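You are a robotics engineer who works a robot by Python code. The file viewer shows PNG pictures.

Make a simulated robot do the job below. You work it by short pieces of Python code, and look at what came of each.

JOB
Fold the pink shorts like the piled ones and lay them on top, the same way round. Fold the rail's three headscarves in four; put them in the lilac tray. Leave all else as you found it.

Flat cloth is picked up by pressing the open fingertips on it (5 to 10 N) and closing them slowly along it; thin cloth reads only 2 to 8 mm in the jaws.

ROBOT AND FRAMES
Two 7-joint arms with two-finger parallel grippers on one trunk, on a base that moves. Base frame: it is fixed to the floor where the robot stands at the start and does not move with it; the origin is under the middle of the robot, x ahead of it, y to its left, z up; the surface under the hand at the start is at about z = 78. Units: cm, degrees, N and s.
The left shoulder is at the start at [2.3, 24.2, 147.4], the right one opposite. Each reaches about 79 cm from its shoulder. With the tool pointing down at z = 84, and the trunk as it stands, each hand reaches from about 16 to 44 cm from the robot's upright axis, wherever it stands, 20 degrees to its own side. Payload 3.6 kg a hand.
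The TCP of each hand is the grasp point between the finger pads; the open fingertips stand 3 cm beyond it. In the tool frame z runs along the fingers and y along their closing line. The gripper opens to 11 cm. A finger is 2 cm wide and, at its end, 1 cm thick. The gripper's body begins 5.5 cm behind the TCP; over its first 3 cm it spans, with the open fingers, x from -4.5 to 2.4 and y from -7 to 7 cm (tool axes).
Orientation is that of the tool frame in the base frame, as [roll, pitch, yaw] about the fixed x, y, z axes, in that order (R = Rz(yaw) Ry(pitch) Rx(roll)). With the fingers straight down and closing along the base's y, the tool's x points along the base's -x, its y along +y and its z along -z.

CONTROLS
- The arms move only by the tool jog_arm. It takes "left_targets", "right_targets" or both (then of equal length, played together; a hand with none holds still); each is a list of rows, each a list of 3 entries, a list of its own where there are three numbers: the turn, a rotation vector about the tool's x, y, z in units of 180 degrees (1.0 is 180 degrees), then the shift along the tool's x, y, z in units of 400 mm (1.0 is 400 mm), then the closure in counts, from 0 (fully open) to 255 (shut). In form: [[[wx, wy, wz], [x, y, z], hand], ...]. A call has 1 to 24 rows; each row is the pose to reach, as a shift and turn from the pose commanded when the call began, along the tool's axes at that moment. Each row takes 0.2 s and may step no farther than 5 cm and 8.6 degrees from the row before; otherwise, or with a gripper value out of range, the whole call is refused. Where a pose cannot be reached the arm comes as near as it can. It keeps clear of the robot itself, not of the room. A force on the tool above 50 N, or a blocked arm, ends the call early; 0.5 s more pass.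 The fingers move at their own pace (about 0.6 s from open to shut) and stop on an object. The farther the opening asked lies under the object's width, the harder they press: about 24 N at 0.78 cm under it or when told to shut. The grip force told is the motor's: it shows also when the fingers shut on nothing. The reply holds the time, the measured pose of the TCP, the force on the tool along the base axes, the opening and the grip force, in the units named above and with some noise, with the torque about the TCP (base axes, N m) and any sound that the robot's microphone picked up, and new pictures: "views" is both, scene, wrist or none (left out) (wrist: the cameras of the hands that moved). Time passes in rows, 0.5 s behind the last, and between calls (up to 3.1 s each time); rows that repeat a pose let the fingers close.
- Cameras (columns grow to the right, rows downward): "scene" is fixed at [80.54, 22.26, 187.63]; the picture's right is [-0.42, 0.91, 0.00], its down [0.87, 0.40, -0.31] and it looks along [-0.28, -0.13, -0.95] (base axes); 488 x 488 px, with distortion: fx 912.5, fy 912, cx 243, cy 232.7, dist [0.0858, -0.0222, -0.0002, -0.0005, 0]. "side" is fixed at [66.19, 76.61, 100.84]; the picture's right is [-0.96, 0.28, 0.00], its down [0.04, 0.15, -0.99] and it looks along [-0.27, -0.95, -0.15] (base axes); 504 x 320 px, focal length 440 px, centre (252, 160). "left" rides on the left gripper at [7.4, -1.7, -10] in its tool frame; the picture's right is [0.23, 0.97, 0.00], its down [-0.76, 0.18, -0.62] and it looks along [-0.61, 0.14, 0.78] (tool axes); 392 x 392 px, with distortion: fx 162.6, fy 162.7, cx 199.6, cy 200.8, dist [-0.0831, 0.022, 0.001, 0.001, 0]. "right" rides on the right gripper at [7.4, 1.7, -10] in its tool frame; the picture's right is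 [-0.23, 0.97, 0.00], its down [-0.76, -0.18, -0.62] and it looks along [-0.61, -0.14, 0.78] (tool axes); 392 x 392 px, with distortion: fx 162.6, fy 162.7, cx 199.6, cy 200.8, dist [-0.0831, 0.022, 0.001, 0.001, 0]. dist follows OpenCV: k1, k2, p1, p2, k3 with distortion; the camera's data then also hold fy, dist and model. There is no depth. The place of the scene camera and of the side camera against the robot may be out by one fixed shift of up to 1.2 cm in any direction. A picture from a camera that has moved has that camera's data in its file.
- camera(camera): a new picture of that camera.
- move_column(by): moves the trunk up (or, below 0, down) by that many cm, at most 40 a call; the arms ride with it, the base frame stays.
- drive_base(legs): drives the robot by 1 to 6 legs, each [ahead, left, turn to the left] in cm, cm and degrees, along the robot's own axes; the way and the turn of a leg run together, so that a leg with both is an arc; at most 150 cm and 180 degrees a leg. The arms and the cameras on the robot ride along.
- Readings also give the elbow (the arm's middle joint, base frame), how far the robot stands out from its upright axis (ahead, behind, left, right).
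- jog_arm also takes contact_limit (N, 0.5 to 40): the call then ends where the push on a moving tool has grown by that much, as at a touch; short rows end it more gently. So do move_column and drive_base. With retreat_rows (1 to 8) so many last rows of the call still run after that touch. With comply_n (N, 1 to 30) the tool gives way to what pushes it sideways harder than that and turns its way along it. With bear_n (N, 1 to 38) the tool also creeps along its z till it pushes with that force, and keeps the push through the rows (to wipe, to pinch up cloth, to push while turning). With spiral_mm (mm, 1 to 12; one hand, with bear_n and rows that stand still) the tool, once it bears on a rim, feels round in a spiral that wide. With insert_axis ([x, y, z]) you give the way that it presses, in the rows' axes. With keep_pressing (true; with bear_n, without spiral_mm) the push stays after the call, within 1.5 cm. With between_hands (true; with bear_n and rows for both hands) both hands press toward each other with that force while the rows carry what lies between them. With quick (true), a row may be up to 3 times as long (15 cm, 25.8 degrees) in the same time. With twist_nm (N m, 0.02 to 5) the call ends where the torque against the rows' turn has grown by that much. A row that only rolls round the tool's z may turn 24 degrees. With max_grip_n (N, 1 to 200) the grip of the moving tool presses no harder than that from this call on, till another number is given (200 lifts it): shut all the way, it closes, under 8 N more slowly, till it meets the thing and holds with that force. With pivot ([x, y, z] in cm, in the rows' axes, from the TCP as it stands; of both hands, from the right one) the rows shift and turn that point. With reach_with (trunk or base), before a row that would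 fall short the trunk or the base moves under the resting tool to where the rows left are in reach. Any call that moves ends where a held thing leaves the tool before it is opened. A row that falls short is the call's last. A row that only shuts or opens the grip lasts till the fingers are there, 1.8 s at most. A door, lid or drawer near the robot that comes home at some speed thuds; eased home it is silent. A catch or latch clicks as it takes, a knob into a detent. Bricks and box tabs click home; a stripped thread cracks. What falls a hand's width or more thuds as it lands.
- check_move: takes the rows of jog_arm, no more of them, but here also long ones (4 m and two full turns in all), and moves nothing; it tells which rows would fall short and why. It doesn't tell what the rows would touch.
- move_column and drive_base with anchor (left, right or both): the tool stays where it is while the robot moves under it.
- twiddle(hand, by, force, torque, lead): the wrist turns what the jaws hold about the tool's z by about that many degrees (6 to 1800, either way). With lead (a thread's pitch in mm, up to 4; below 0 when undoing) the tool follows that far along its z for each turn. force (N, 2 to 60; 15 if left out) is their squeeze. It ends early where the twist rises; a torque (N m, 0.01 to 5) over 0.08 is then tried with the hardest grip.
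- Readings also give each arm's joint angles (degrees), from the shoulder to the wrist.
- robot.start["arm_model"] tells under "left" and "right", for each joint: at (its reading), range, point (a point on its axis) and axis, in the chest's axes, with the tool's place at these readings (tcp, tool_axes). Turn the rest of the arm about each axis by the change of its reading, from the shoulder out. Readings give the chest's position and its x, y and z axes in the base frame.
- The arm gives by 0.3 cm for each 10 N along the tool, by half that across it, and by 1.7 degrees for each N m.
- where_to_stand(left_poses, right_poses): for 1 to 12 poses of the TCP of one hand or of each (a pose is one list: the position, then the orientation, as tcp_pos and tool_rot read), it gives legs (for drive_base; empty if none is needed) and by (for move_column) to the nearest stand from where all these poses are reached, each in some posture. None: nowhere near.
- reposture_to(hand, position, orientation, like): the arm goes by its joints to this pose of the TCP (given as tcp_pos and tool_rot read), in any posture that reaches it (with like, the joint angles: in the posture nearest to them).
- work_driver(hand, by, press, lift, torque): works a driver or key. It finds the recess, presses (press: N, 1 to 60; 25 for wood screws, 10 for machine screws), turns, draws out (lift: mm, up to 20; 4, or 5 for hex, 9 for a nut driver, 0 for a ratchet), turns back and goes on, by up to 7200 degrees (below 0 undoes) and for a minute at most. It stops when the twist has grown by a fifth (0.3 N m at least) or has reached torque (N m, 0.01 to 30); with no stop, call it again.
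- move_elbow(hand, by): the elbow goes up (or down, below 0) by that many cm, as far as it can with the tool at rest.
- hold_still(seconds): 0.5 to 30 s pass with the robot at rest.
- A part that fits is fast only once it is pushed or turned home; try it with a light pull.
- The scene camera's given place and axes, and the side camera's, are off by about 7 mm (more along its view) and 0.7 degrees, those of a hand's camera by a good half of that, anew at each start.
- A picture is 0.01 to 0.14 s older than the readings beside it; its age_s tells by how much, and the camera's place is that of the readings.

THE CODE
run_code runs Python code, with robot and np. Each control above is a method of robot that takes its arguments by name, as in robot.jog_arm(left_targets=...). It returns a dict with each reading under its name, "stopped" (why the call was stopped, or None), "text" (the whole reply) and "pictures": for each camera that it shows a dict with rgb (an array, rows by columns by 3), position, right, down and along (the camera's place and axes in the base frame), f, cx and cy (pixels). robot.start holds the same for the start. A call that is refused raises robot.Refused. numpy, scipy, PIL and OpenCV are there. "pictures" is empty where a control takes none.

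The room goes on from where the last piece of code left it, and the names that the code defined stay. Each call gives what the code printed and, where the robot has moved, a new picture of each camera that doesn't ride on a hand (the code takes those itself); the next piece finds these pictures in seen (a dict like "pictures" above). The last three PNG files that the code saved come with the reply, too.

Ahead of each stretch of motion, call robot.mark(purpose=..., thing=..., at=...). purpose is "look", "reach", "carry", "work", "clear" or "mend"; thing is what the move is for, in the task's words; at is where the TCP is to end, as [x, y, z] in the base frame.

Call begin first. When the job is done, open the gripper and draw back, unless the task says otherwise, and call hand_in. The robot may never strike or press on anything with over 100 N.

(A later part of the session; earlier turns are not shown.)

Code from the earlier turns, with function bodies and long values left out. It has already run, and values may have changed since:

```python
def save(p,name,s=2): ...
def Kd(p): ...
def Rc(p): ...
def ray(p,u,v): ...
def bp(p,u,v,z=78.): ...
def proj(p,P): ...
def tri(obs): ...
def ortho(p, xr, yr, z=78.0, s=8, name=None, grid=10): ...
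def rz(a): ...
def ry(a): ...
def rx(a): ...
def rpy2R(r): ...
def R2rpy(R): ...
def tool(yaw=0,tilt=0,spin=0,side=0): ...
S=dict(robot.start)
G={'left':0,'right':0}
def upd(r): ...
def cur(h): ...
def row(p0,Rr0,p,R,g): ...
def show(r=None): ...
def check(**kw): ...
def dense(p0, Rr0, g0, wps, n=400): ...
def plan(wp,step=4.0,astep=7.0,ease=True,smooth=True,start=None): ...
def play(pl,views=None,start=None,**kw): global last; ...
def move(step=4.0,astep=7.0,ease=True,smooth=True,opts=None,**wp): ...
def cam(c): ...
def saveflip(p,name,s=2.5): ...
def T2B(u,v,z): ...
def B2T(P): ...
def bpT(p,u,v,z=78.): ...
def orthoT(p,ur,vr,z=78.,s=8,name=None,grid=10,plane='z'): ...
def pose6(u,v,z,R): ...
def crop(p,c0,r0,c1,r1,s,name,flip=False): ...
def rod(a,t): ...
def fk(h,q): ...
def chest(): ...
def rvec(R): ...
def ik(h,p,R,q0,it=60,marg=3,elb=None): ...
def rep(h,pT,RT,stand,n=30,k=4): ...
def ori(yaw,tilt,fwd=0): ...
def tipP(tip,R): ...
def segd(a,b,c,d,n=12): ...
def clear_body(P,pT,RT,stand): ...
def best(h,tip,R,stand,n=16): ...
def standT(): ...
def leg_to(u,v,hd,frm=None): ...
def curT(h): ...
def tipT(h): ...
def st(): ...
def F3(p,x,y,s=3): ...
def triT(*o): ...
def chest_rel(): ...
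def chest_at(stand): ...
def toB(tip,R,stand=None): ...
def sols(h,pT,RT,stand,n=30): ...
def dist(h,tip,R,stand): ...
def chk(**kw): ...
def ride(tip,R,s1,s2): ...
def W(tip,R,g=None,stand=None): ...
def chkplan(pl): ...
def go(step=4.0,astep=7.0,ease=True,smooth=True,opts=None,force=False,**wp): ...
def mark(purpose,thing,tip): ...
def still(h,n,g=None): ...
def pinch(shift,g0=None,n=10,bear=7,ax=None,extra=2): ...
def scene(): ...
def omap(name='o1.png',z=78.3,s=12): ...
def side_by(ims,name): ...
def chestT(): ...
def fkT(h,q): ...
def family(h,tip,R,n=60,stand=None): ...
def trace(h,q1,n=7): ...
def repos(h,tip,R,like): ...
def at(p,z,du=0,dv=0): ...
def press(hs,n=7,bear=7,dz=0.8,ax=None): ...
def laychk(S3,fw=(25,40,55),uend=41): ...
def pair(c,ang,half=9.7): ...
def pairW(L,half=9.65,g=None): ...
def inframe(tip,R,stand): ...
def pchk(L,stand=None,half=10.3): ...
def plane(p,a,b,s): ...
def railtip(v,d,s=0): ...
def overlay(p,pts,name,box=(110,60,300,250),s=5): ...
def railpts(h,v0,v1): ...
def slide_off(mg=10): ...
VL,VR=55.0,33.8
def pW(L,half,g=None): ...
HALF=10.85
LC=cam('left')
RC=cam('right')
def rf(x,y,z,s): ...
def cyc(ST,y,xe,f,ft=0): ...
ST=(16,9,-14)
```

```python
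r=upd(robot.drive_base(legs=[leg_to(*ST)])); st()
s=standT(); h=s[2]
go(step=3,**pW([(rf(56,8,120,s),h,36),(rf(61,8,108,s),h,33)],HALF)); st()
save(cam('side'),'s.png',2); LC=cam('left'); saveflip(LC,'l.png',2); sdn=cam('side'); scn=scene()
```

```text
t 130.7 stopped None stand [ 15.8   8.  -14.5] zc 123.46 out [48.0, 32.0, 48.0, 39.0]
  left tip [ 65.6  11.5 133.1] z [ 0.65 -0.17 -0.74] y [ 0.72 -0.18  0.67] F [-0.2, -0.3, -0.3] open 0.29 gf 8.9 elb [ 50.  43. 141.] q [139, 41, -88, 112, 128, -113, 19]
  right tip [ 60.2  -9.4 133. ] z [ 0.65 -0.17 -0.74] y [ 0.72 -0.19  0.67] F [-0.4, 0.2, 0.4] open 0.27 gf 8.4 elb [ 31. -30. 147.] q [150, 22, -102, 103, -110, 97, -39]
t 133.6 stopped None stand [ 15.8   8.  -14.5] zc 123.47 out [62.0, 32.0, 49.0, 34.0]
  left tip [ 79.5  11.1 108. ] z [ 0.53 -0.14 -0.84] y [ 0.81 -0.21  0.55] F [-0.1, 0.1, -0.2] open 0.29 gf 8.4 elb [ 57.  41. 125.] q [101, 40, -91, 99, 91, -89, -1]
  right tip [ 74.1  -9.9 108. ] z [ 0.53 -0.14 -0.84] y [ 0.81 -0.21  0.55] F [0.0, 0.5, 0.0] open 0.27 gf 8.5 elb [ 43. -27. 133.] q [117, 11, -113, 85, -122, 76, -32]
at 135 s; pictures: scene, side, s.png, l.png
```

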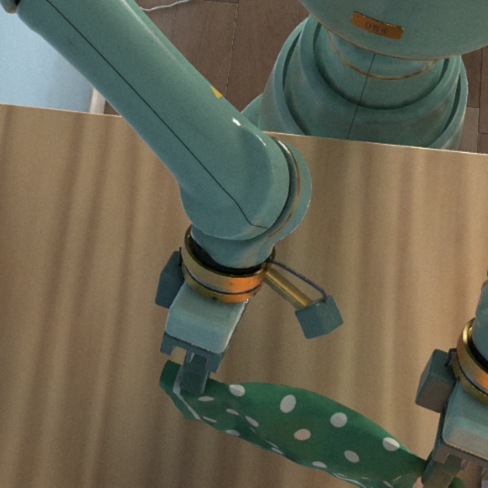

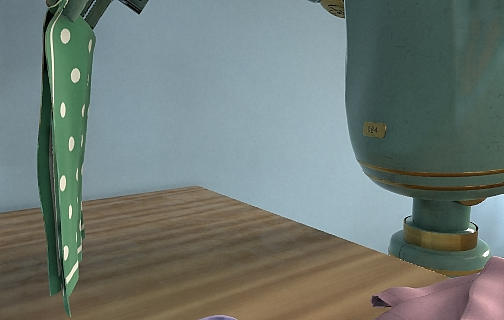

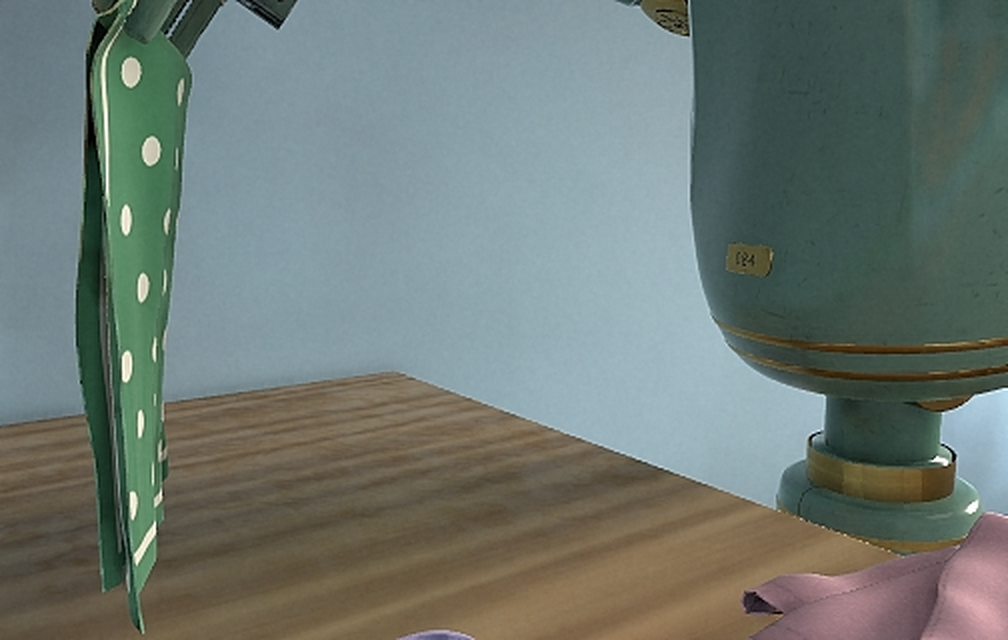

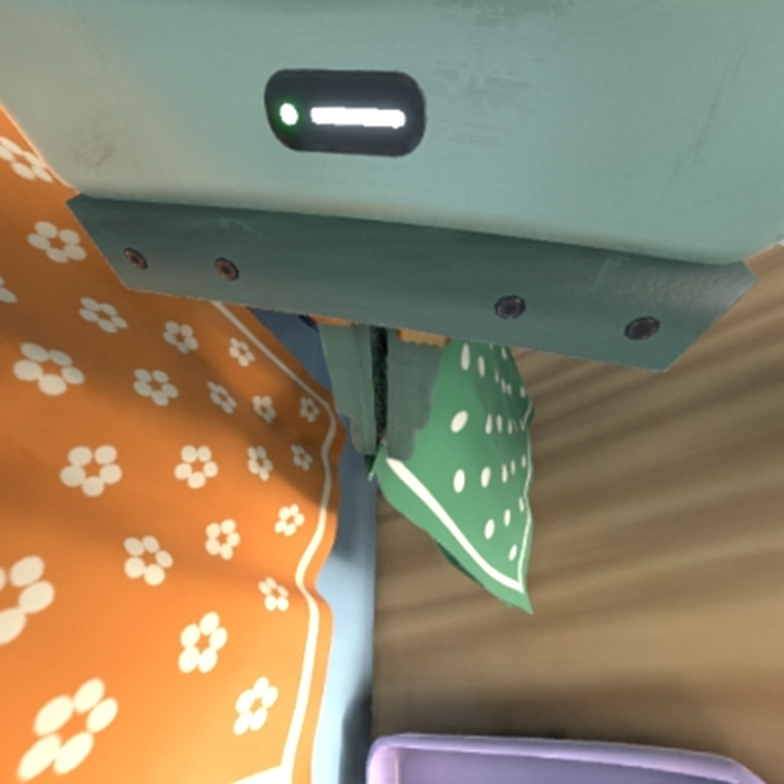

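```python
go(step=2.2,**pW([(rf(61,8,104.6,s),h,33),(rf(56,8,102.3,s),h,33),(rf(46,8,91.5,s),h,31),(rf(37,8,82,s),h,29),(rf(33,8,79.3,s),h,28)],HALF)); st()
LC=cam('left'); RC=cam('right'); saveflip(LC,'l.png',2); saveflip(RC,'r.png',2); sc2=omap()
```

```text
t 139.1 stopped None stand [ 15.8   8.  -14.5] zc 123.38 out [43.0, 32.0, 53.0, 30.0]
  left tip [52.3 18.2 79.4] z [ 0.45 -0.12 -0.88] y [ 0.86 -0.22  0.47] F [0.2, 0.0, 0.2] open 0.27 gf 8.8 elb [ 50.  47. 110.] q [62, 49, -114, 132, 37, -92, 41]
  right tip [46.9 -2.8 79.5] z [ 0.45 -0.11 -0.89] y [ 0.86 -0.22  0.46] F [-0.1, 0.1, 0.2] open 0.27 gf 8.5 elb [ 46. -18. 120.] q [95, -10, -142, 117, -164, 82, 38]
at 139 s; pictures: scene, side, l.png, r.png, o1.png
```

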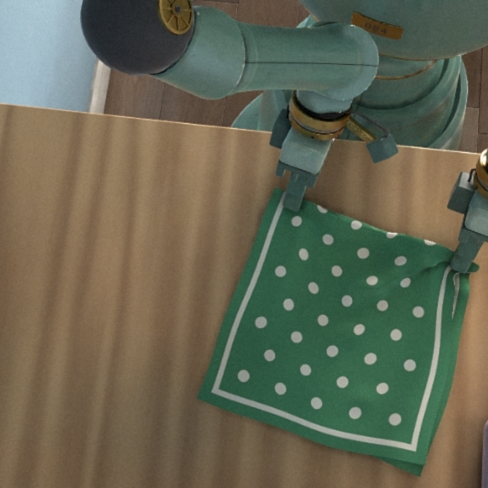

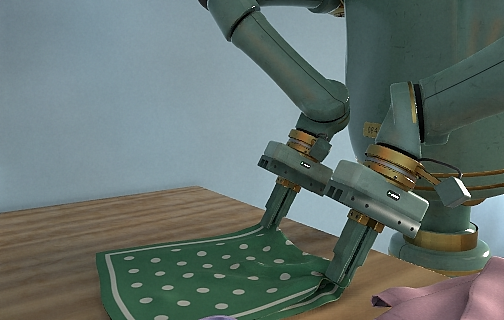

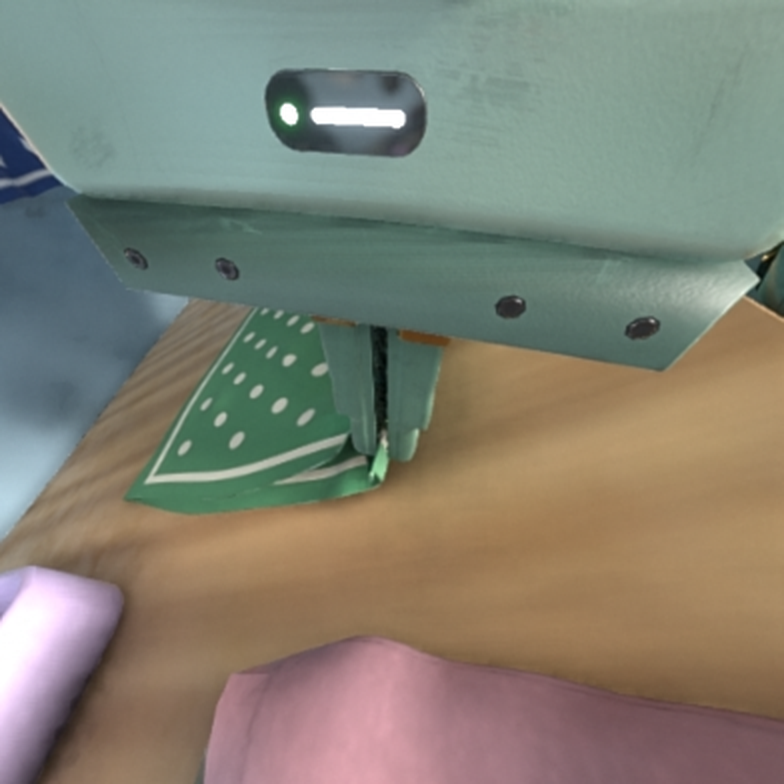

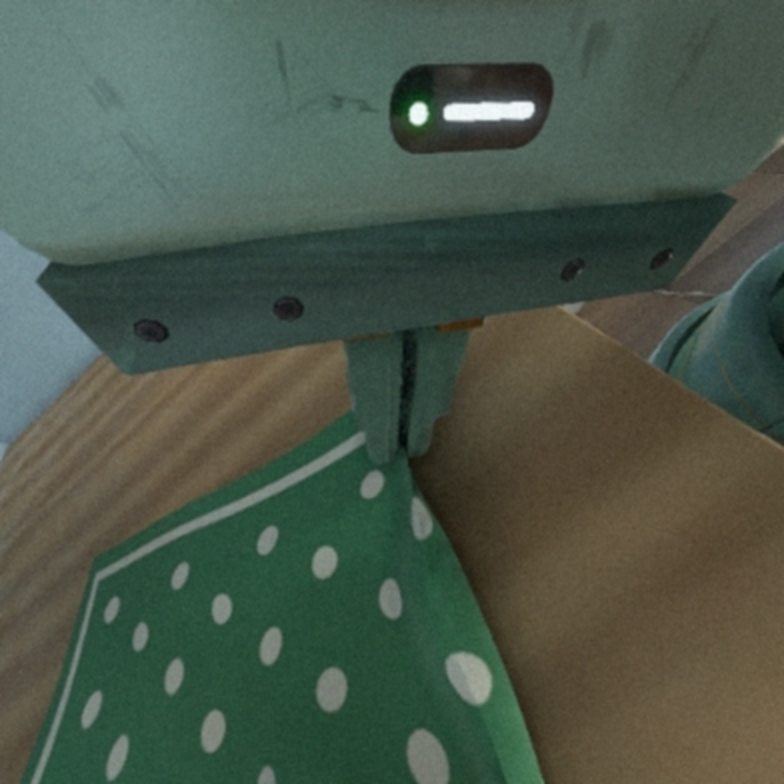

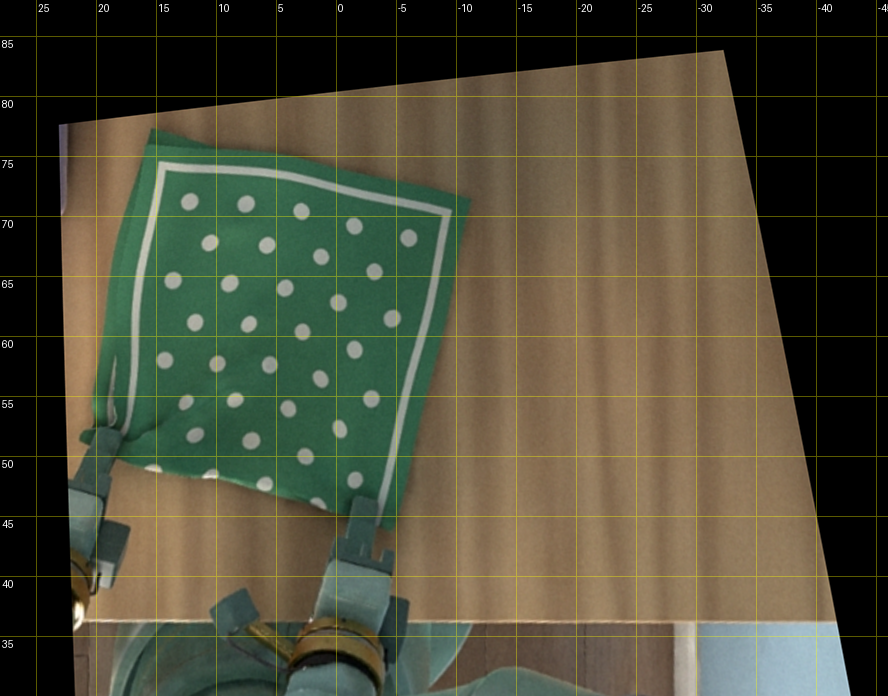

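```python
mark('clear','green headscarf',(47,-3,86))
go(step=1.5,**pW([(rf(32.8,8,79.5,s),h,27)],HALF,g=190))
mark('reach','green headscarf',(50.4,7.5,81))
def ctr(p,q):
    p,q=np.array(p,float),np.array(q,float); d=p-q; return (p+q)/2,np.degrees(np.arctan2(d[1],d[0]))-90,np.linalg.norm(d)/2
c,an,hf=ctr((71.4,2.85),(50.4,7.5)); print(c,an,hf)
go(step=3.5,**pW([(rf(31.5,8,83,s),h,20),(rf(39,8,87,s),h-42,5),((c[0],c[1],84),an,0)],hf,g=128)); st()
sc2=omap(); LC=cam('left'); RC=cam('right'); saveflip(LC,'l.png',2); saveflip(RC,'r.png',2)
```

```text
[60.9    5.175] -102.48546749085715 10.75433052309627
t 143.8 stopped None stand [ 15.8   8.  -14.5] zc 123.56 out [65.0, 32.0, 36.0, 30.0]
  left tip [71.4  2.9 83.9] z [-0.01 -0.   -1.  ] y [-0.21 -0.98  0.  ] F [0.1, 0.1, 0.1] open 5.48 gf 0.1 elb [ 57.  27. 114.] q [80, 13, -96, 61, 107, -88, -102]
  right tip [50.4  7.6 84. ] z [-0.   -0.01 -1.  ] y [-0.21 -0.98  0.01] F [-0.3, -0.4, 0.2] open 5.46 gf 0.0 elb [ 45. -19. 115.] q [82, -5, -109, 91, -130, 87, 72]
at 144 s; pictures: scene, side, o1.png, l.png, r.png
```

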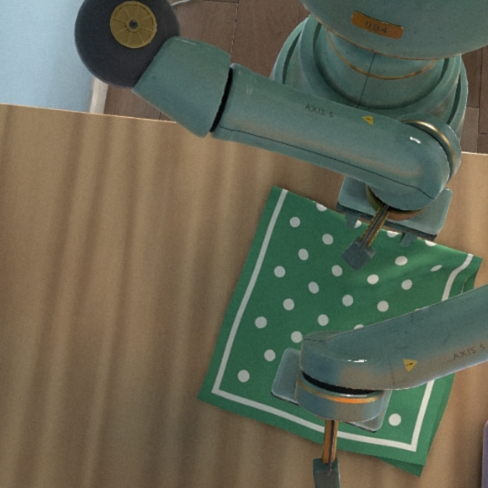

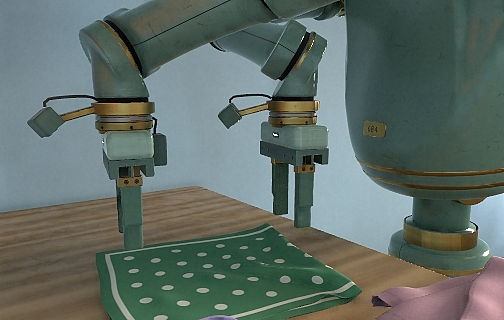

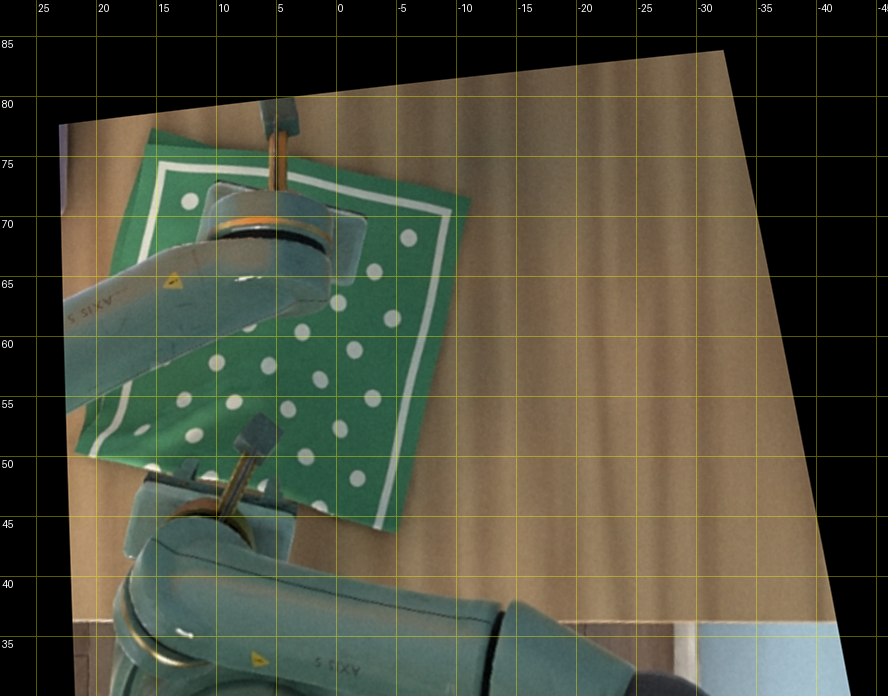

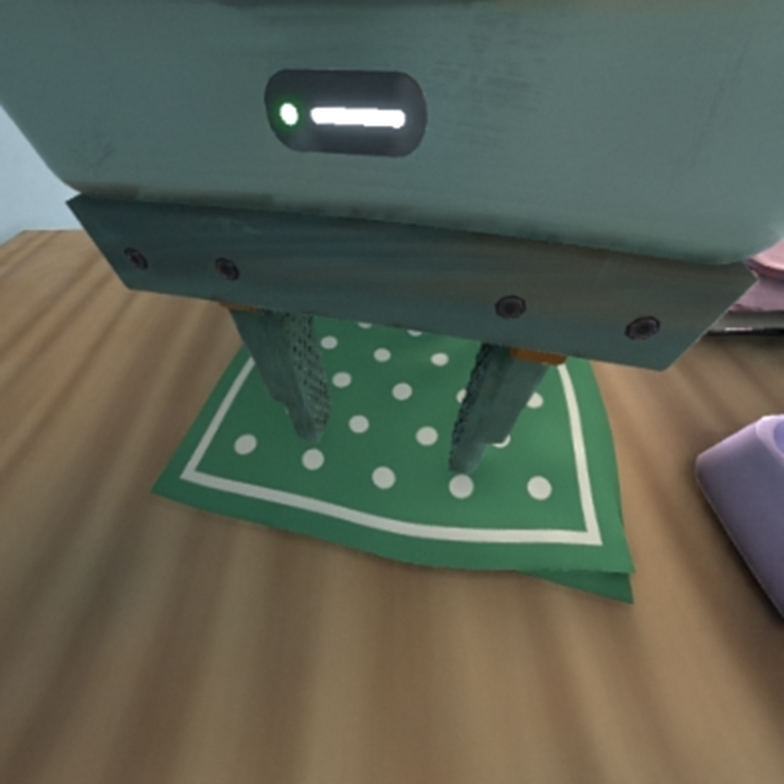

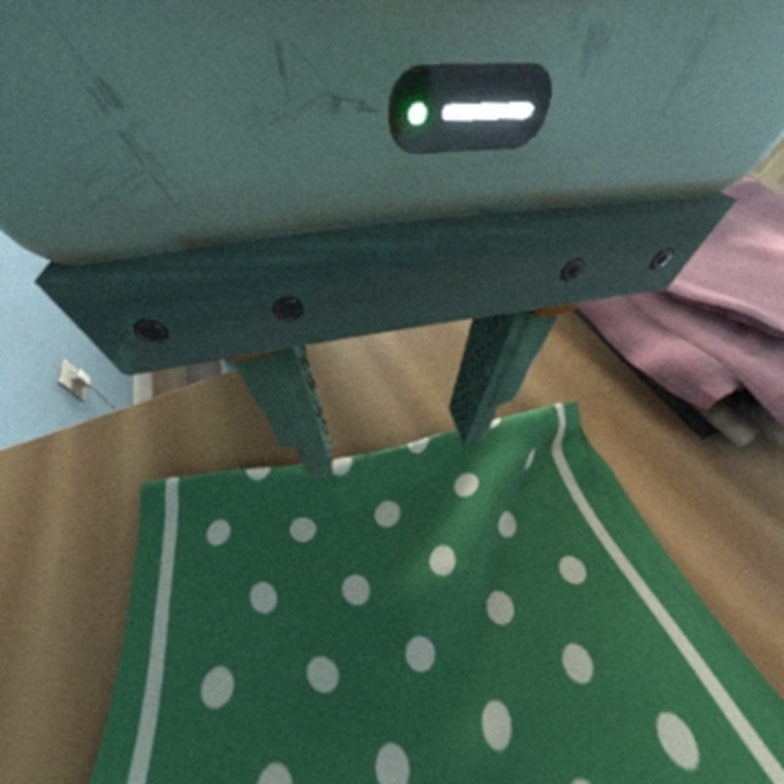

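```python
CAMOFF={'left':np.array([0.1,-0.27,0]),'right':np.array([0.35,-0.65,0])}   # where the fingers show, against the told pose (tool axes)
def camP(h,p,x,y,s,z=78.2): return B2T(bp(*F3(p,x,y,s),z))-curT(h)[1]@CAMOFF[h]
fr,fl=camP('left',LC,152,491,2),camP('left',LC,634,580,2); nr,nl=camP('right',RC,143,481,2,78.7),camP('right',RC,577,402,2,78.7)
print(fr.round(1),fl.round(1),nr.round(1),nl.round(1))
def cpoints(fr,fl,nr,nl,df=3.2,dn=3.2):
    f=(fr+fl)[:2]/2; n=(nr+nl)[:2]/2; d=(f-n)/np.linalg.norm(f-n); return f-df*d,n+dn*d
pf,pn=cpoints(fr,fl,nr,nl); print(pf,pn)
c,an,hf=ctr(pf,pn); print(c,an,hf)
assert np.linalg.norm(pf-[71.4,2.85])<2 and np.linalg.norm(pn-[50.4,7.5])<2
go(step=2.5,**pW([((c[0],c[1],81),an,0),((c[0],c[1],79),an,0)],hf))
mark('work','green headscarf',(pn[0],pn[1],81))
press(['left','right'],n=6,bear=7,dz=0.7); st()
if min(S['left_wrist_force'][2],S['right_wrist_force'][2])>4.5:
    robot_r=None
    def pinch2(n=10,bear=7,mg=14):
        a={}
        for h_ in ('left','right'):
            g=G[h_]; rows=[[[0,0,0],[0,0,0],int(round(g+(255-g)*(i+1)/n))] for i in range(n)]; a[h_+'_targets']=rows+[rows[-1]]; G[h_]=255
        return upd(robot.jog_arm(**a,bear_n=bear,max_grip_n=mg))
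    pinch2(); st()
LC=cam('left'); RC=cam('right'); saveflip(LC,'l.png',2); saveflip(RC,'r.png',2); save(cam('side'),'s.png',2)
```

```text
[ 72.5 -11.3  78.2] [76.8 15.7 78.2] [44.4 -6.3 78.7] [51.2 21.3 78.7]
[71.51747143  2.81621404] [50.93382418  6.88225897]
[61.22564781  4.8492365 ] -101.17421144091934 10.49070130418985
t 146.5 stopped None stand [ 15.8   8.  -14.5] zc 123.56 out [65.0, 32.0, 33.0, 30.0]
  left tip [71.6  2.8 77.9] z [ 0. -0. -1.] y [-0.2  -0.98 -0.  ] F [-0.2, 0.1, 5.9] open 5.48 gf 0.2 elb [ 56.  24. 111.] q [73, 8, -96, 50, 101, -81, -108]
  right tip [51.   6.8 78. ] z [ 0.01  0.   -1.  ] y [-0.2  -0.98 -0.  ] F [-1.1, -1.0, 7.4] open 5.48 gf 0.4 elb [ 44. -19. 111.] q [76, -5, -112, 83, -133, 81, 70]
t 150.9 stopped None stand [ 15.8   8.  -14.5] zc 123.57 out [65.0, 32.0, 33.0, 30.0]
  left tip [71.6  2.7 77.9] z [ 0.01  0.01 -1.  ] y [-0.2  -0.98 -0.01] F [-0.5, -0.2, 7.8] open 0.46 gf 13.0 elb [ 56.  24. 111.] q [73, 8, -96, 50, 100, -82, -108]
  right tip [51.   6.8 78. ] z [ 0.  0. -1.] y [-0.19 -0.98 -0.  ] F [0.7, -0.7, 6.6] open 0.23 gf 13.7 elb [ 44. -19. 111.] q [76, -5, -112, 83, -132, 81, 70]
at 151 s; pictures: scene, side, l.png, r.png, s.png
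```

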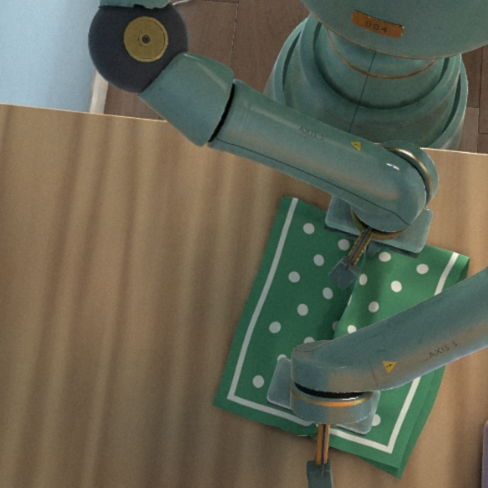

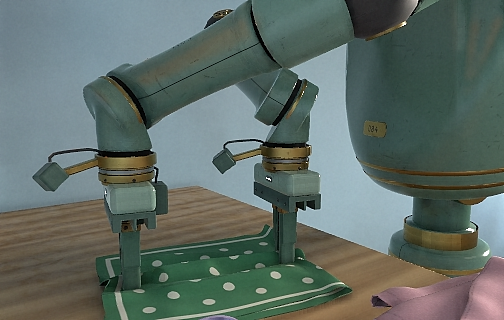

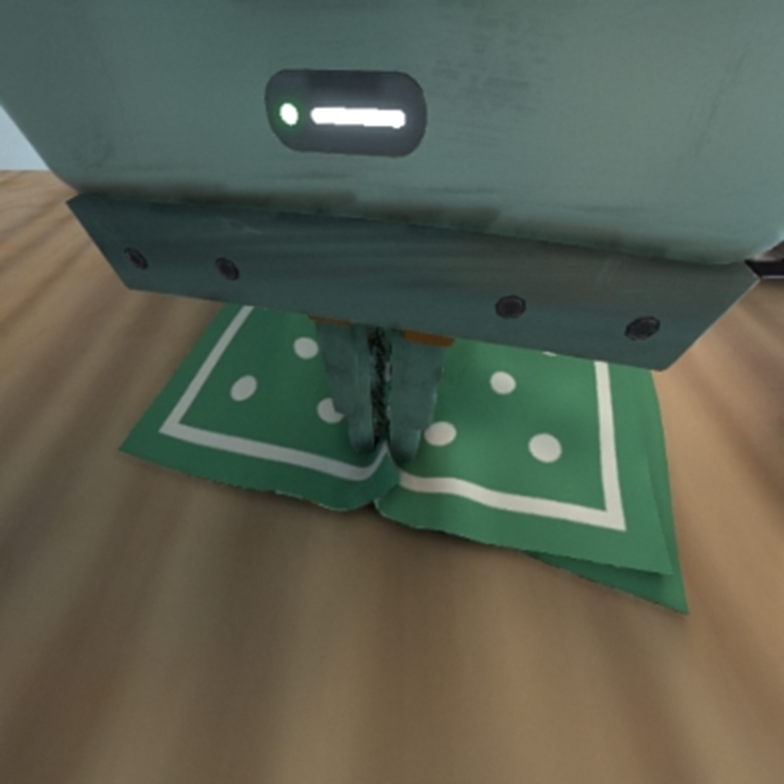

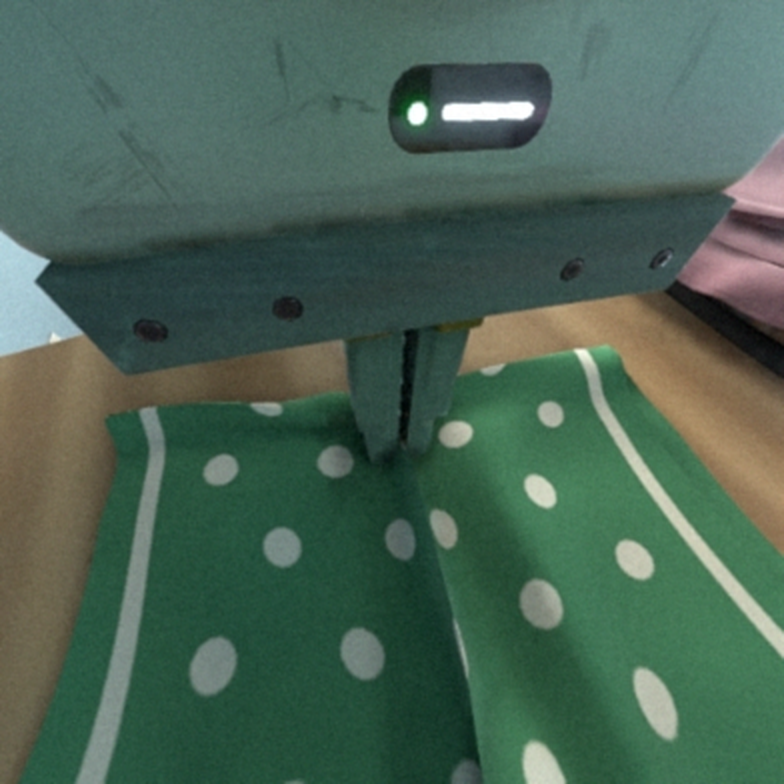

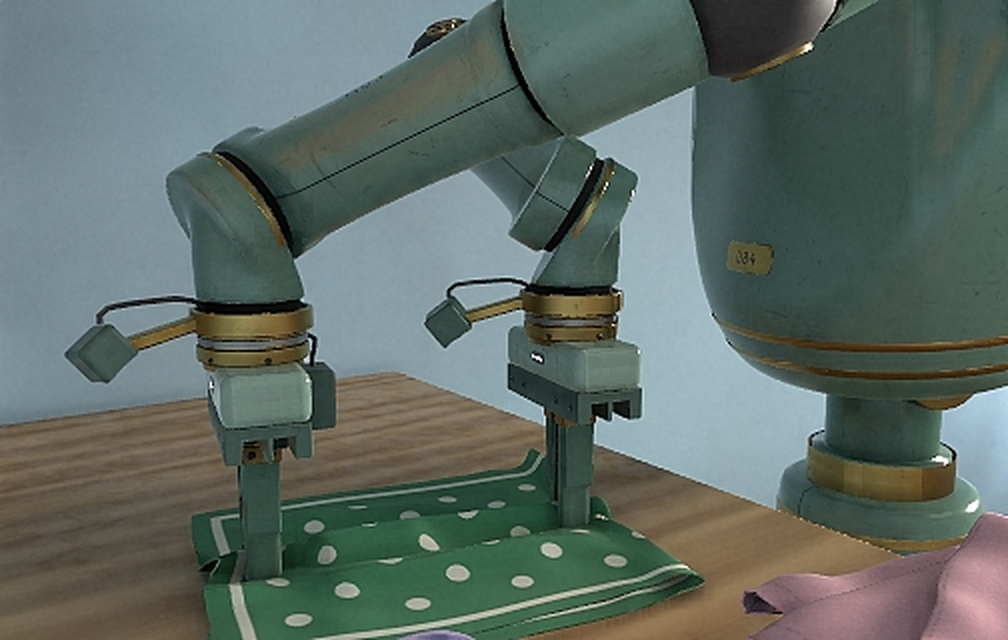

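```python
st()
mark('carry','green headscarf',(78,31.5,84))
go(step=1.8,**pW([((c[0],c[1],81),an,0),((c[0]-0.5,c[1],87),an,0)],hf)); st()
LC=cam('left'); RC=cam('right'); saveflip(LC,'l.png',2); saveflip(RC,'r.png',2); save(cam('side'),'s.png',2)
```

```text
t 150.9 stopped None stand [ 15.8   8.  -14.5] zc 123.57 out [65.0, 32.0, 33.0, 30.0]
  left tip [71.6  2.7 77.9] z [ 0.01  0.01 -1.  ] y [-0.2  -0.98 -0.01] F [-0.5, -0.2, 7.8] open 0.46 gf 13.0 elb [ 56.  24. 111.] q [73, 8, -96, 50, 100, -82, -108]
  right tip [51.   6.8 78. ] z [ 0.  0. -1.] y [-0.19 -0.98 -0.  ] F [0.7, -0.7, 6.6] open 0.23 gf 13.7 elb [ 44. -19. 111.] q [76, -5, -112, 83, -132, 81, 70]
t 152.7 stopped None stand [ 15.8   8.  -14.5] zc 123.58 out [65.0, 32.0, 36.0, 30.0]
  left tip [71.1  3.  86.7] z [-0.  0. -1.] y [-0.2  -0.98 -0.  ] F [0.1, -0.1, 0.0] open 0.42 gf 13.8 elb [ 58.  28. 115.] q [82, 15, -94, 67, 108, -93, -96]
  right tip [50.4  6.9 86.7] z [-0.  0. -1.] y [-0.19 -0.98 -0.  ] F [-0.1, -0.1, -0.1] open 0.23 gf 13.6 elb [ 46. -21. 117.] q [86, -2, -107, 95, -128, 89, 71]
at 153 s; pictures: scene, side, l.png, r.png, s.png
```

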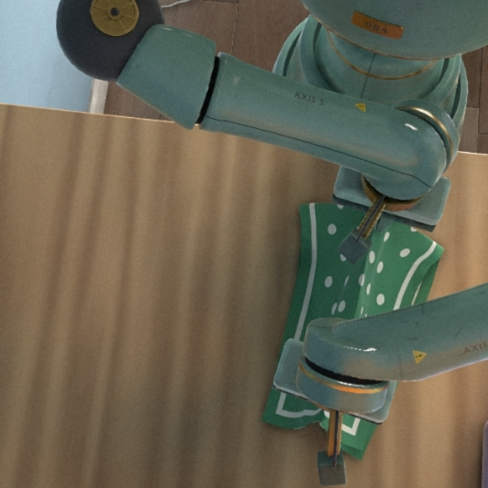

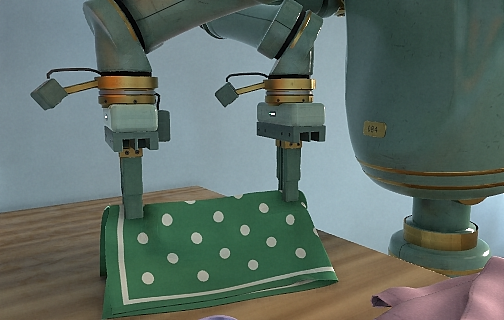

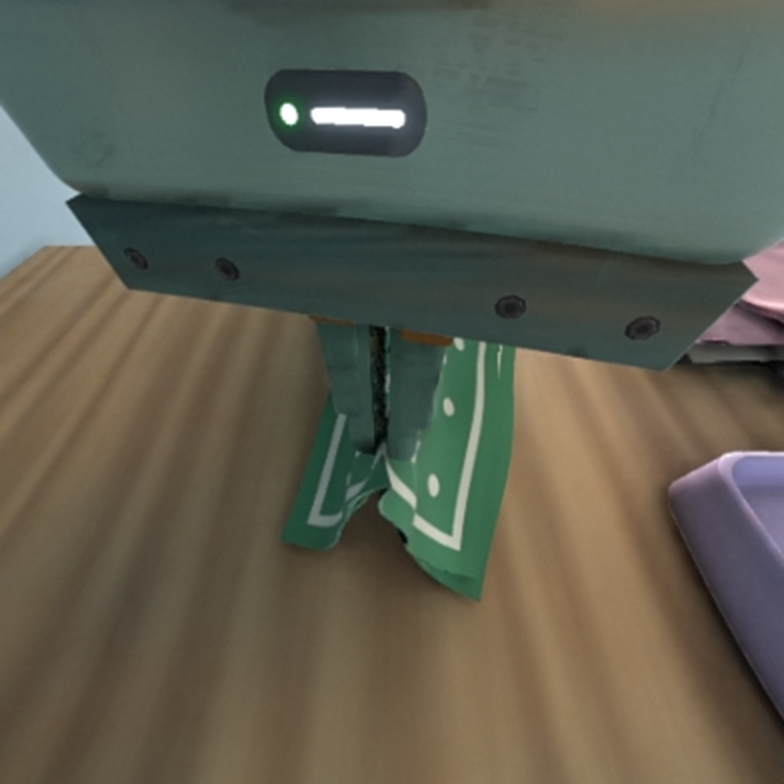

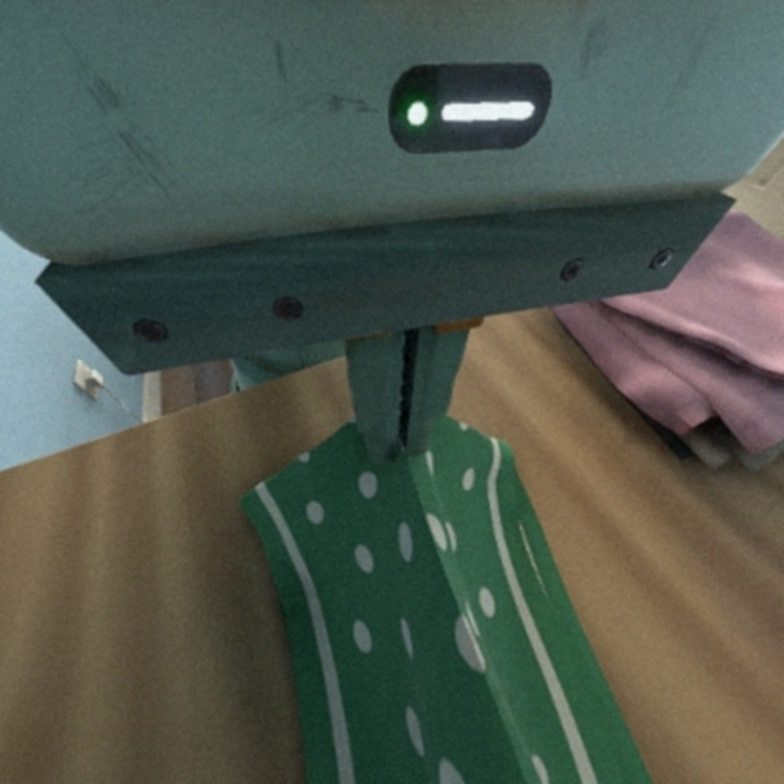

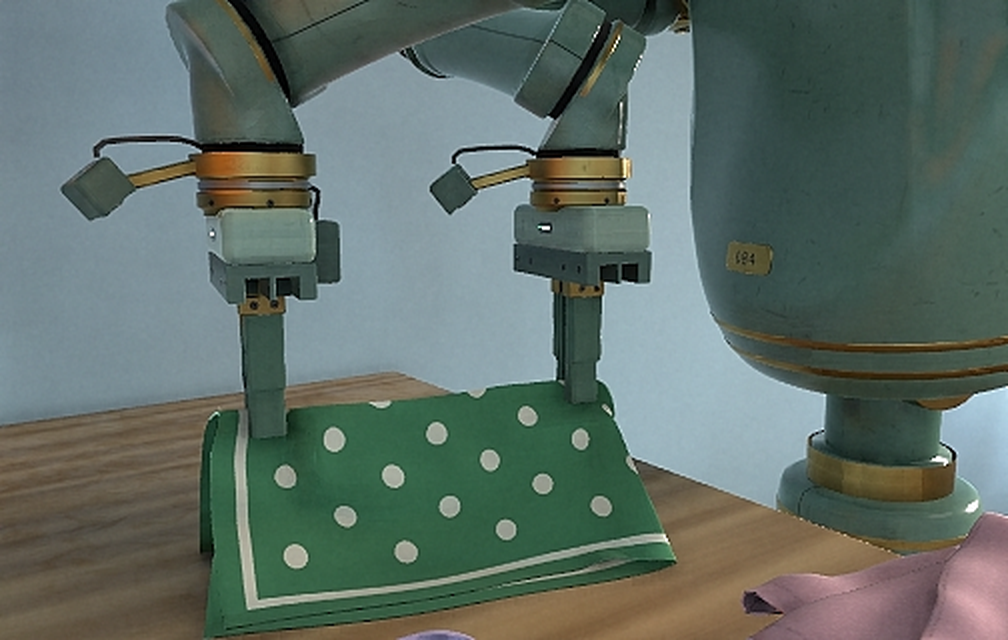

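```python
s=standT(); h=s[2]
STR=(18.3,40,0); TV=41.8
def traypath(u_end=77.5,z0=78.4,v=TV,fe=24):
    return [((u_end+9,v,z0+18),0,40),((u_end+13.5,v,z0+13.5),0,45),((u_end+13.5,v,z0+11),0,45),((u_end+8.5,v,z0+9.3),0,42),((u_end+3.5,v,z0+5),0,32),((u_end,v,z0+1.7),0,fe)]
go(step=3,astep=6,**pW([((c[0]-0.5,c[1],93),an,0),(rf(48,6,98,s),(an+h)/2,6),(rf(52,2,100,s),h,22)],hf)); st()
print(pchk(traypath(),STR,hf))
r=upd(robot.drive_base(legs=[leg_to(*STR)])); st()
LC=cam('left'); RC=cam('right'); saveflip(LC,'l.png',2.5); saveflip(RC,'r.png',2.5); save(cam('side'),'s.png',2)
```

```text
t 157.1 stopped None stand [ 15.8   8.  -14.5] zc 123.55 out [54.0, 32.0, 46.0, 40.0]
  left tip [ 69.3   7.1 100. ] z [ 0.36 -0.1  -0.93] y [ 0.9  -0.23  0.37] F [0.1, -0.4, -0.1] open 0.4 gf 13.4 elb [ 58.  37. 126.] q [104, 34, -105, 109, 96, -86, 15]
  right tip [ 63.9 -13.2 100. ] z [ 0.36 -0.09 -0.93] y [ 0.9  -0.23  0.37] F [-0.1, 0.7, -0.1] open 0.23 gf 14.2 elb [ 41. -33. 131.] q [114, 22, -117, 105, -123, 75, -24]
every row is in reach
t 160.1 stopped None stand [17.9 39.9  0.4] zc 123.54 out [54.0, 32.0, 46.0, 40.0]
  left tip [ 70.   52.9 100. ] z [ 0.37 -0.01 -0.93] y [0.93 0.01 0.37] F [-0.1, -0.3, -0.3] open 0.4 gf 13.5 elb [ 51.  79. 126.] q [104, 34, -105, 109, 96, -86, 14]
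  right tip [ 70.1  31.8 100. ] z [ 0.37  0.   -0.93] y [0.93 0.   0.37] F [-0.3, 0.7, 0.4] open 0.23 gf 13.7 elb [ 53.   6. 131.] q [114, 22, -117, 105, -123, 75, -24]
at 162 s; pictures: scene, side, l.png, r.png, s.png
```

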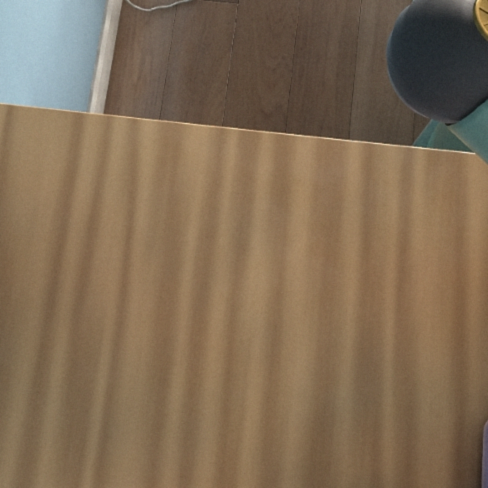

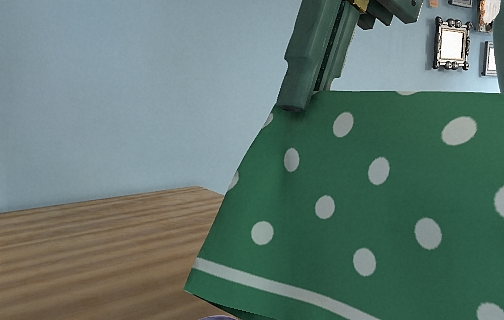

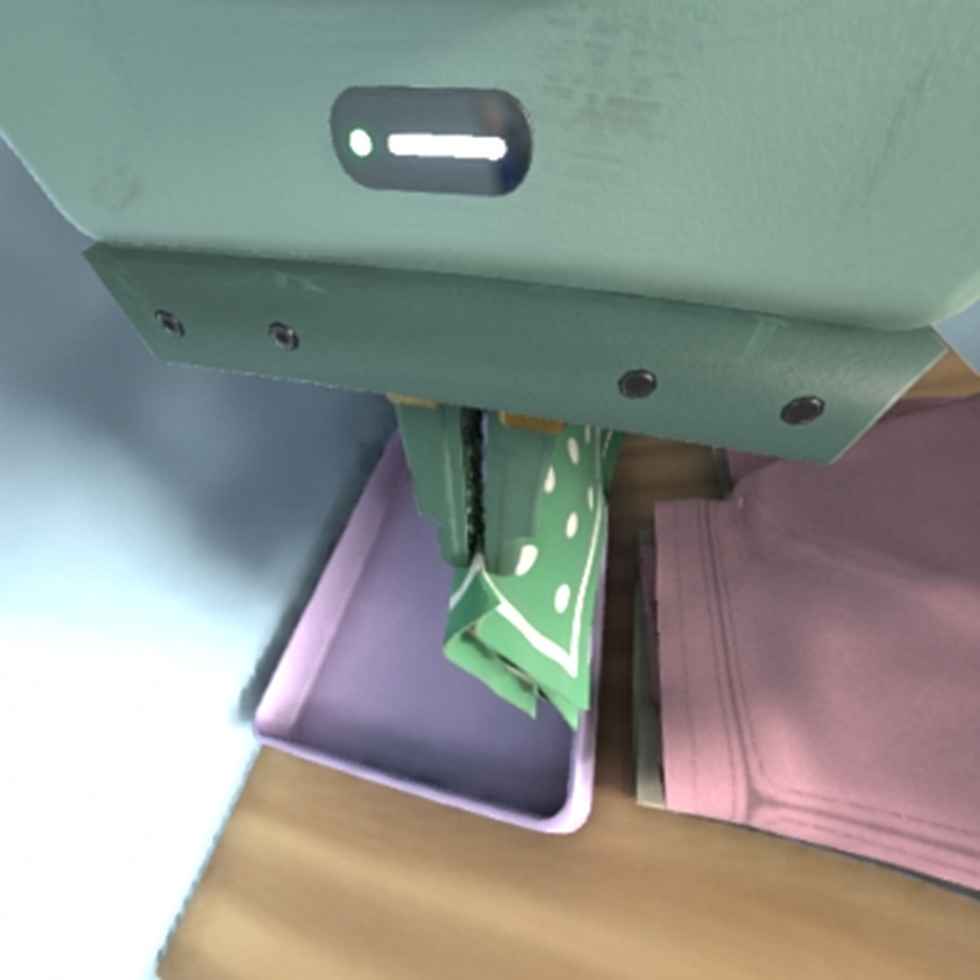

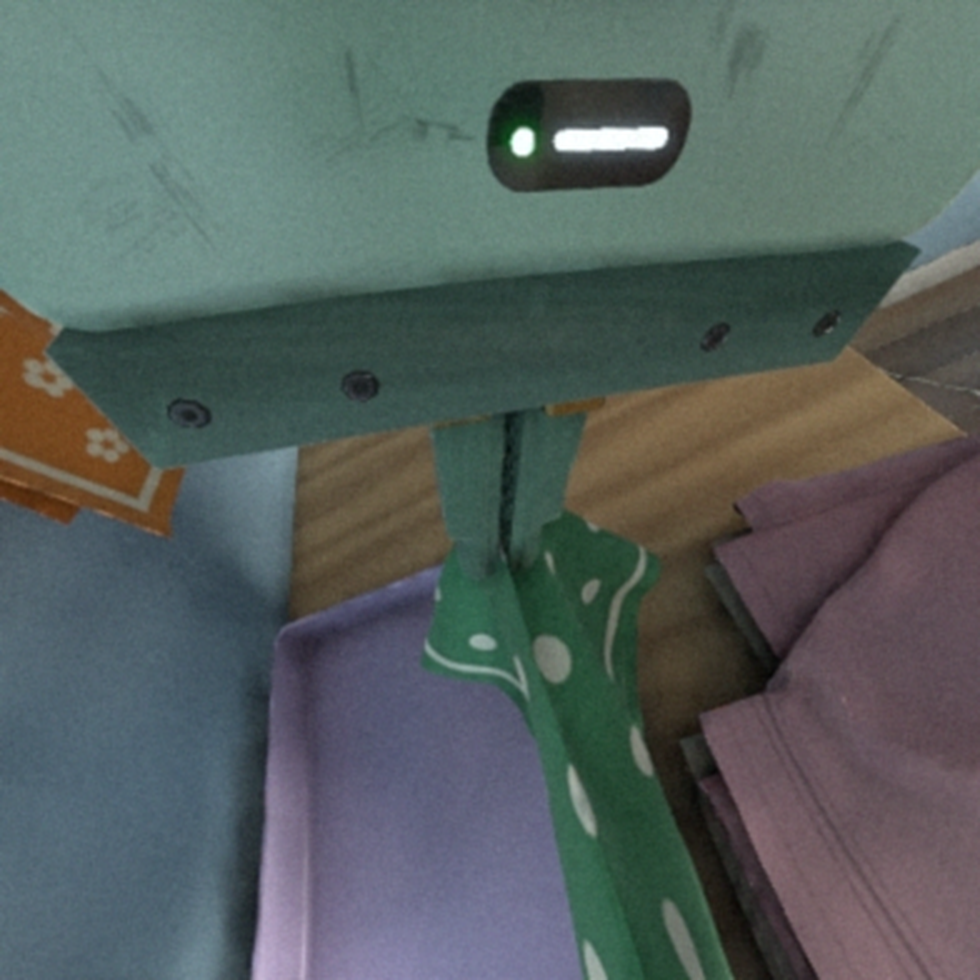

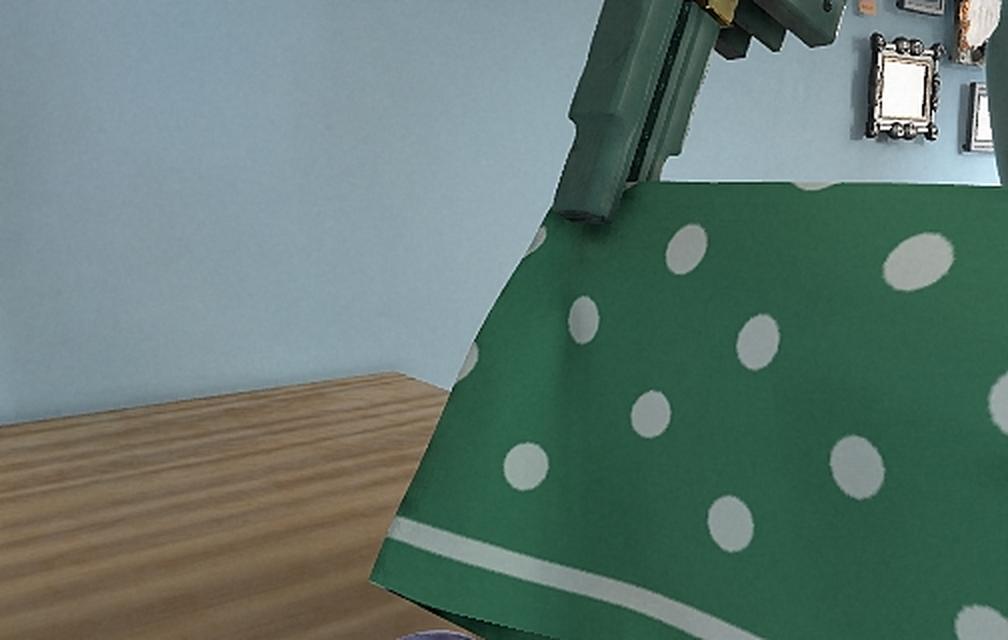

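```python
print('near corner',[bpT(*F3(RC,657,570,2.5),z) for z in (89,91)],'far corner',[bpT(*F3(RC,424,665,2.5),z) for z in (89,91)])
for f in (55,50,45):
    wp=pW([((84,TV,97),0,40),((91,TV,92),0,f)],hf)
    t=chkplan(plan(pW([((84,TV,97),0,40),((91,TV,92),0,f),((91,TV,89.3),0,f),((86,TV,87.7),0,f-3),((81,TV,83.4),0,34),((77.5,TV,80.1),0,24)],hf),2)); print(f,t)
    if 'every' in t: break
go(step=2.5,**wp); st()
LC=cam('left'); RC=cam('right'); saveflip(LC,'l.png',2.5); saveflip(RC,'r.png',2.5); save(cam('side'),'s.png',2)
```

```text
near corner [array([63.5, 31.8, 89. ]), array([63.8, 32.4, 91. ])] far corner [array([78.4, 32.4, 89. ]), array([77.4, 32.9, 91. ])]
55 every row is in reach
t 164.4 stopped None stand [17.9 39.9  0.4] zc 123.57 out [74.0, 32.0, 38.0, 35.0]
  left tip [91.  52.2 92. ] z [ 0.82 -0.   -0.57] y [0.57 0.   0.82] F [0.1, -0.1, -0.3] open 0.38 gf 13.0 elb [ 53.  71. 116.] q [83, 17, -104, 64, 38, -52, 11]
  right tip [91.  31.3 91.9] z [ 0.82 -0.   -0.58] y [0.57 0.   0.82] F [-1.0, 0.5, 0.7] open 0.23 gf 13.1 elb [ 55.  13. 118.] q [90, 9, -120, 61, -163, 50, -6]
at 166 s; pictures: scene, side, l.png, r.png, s.png
```

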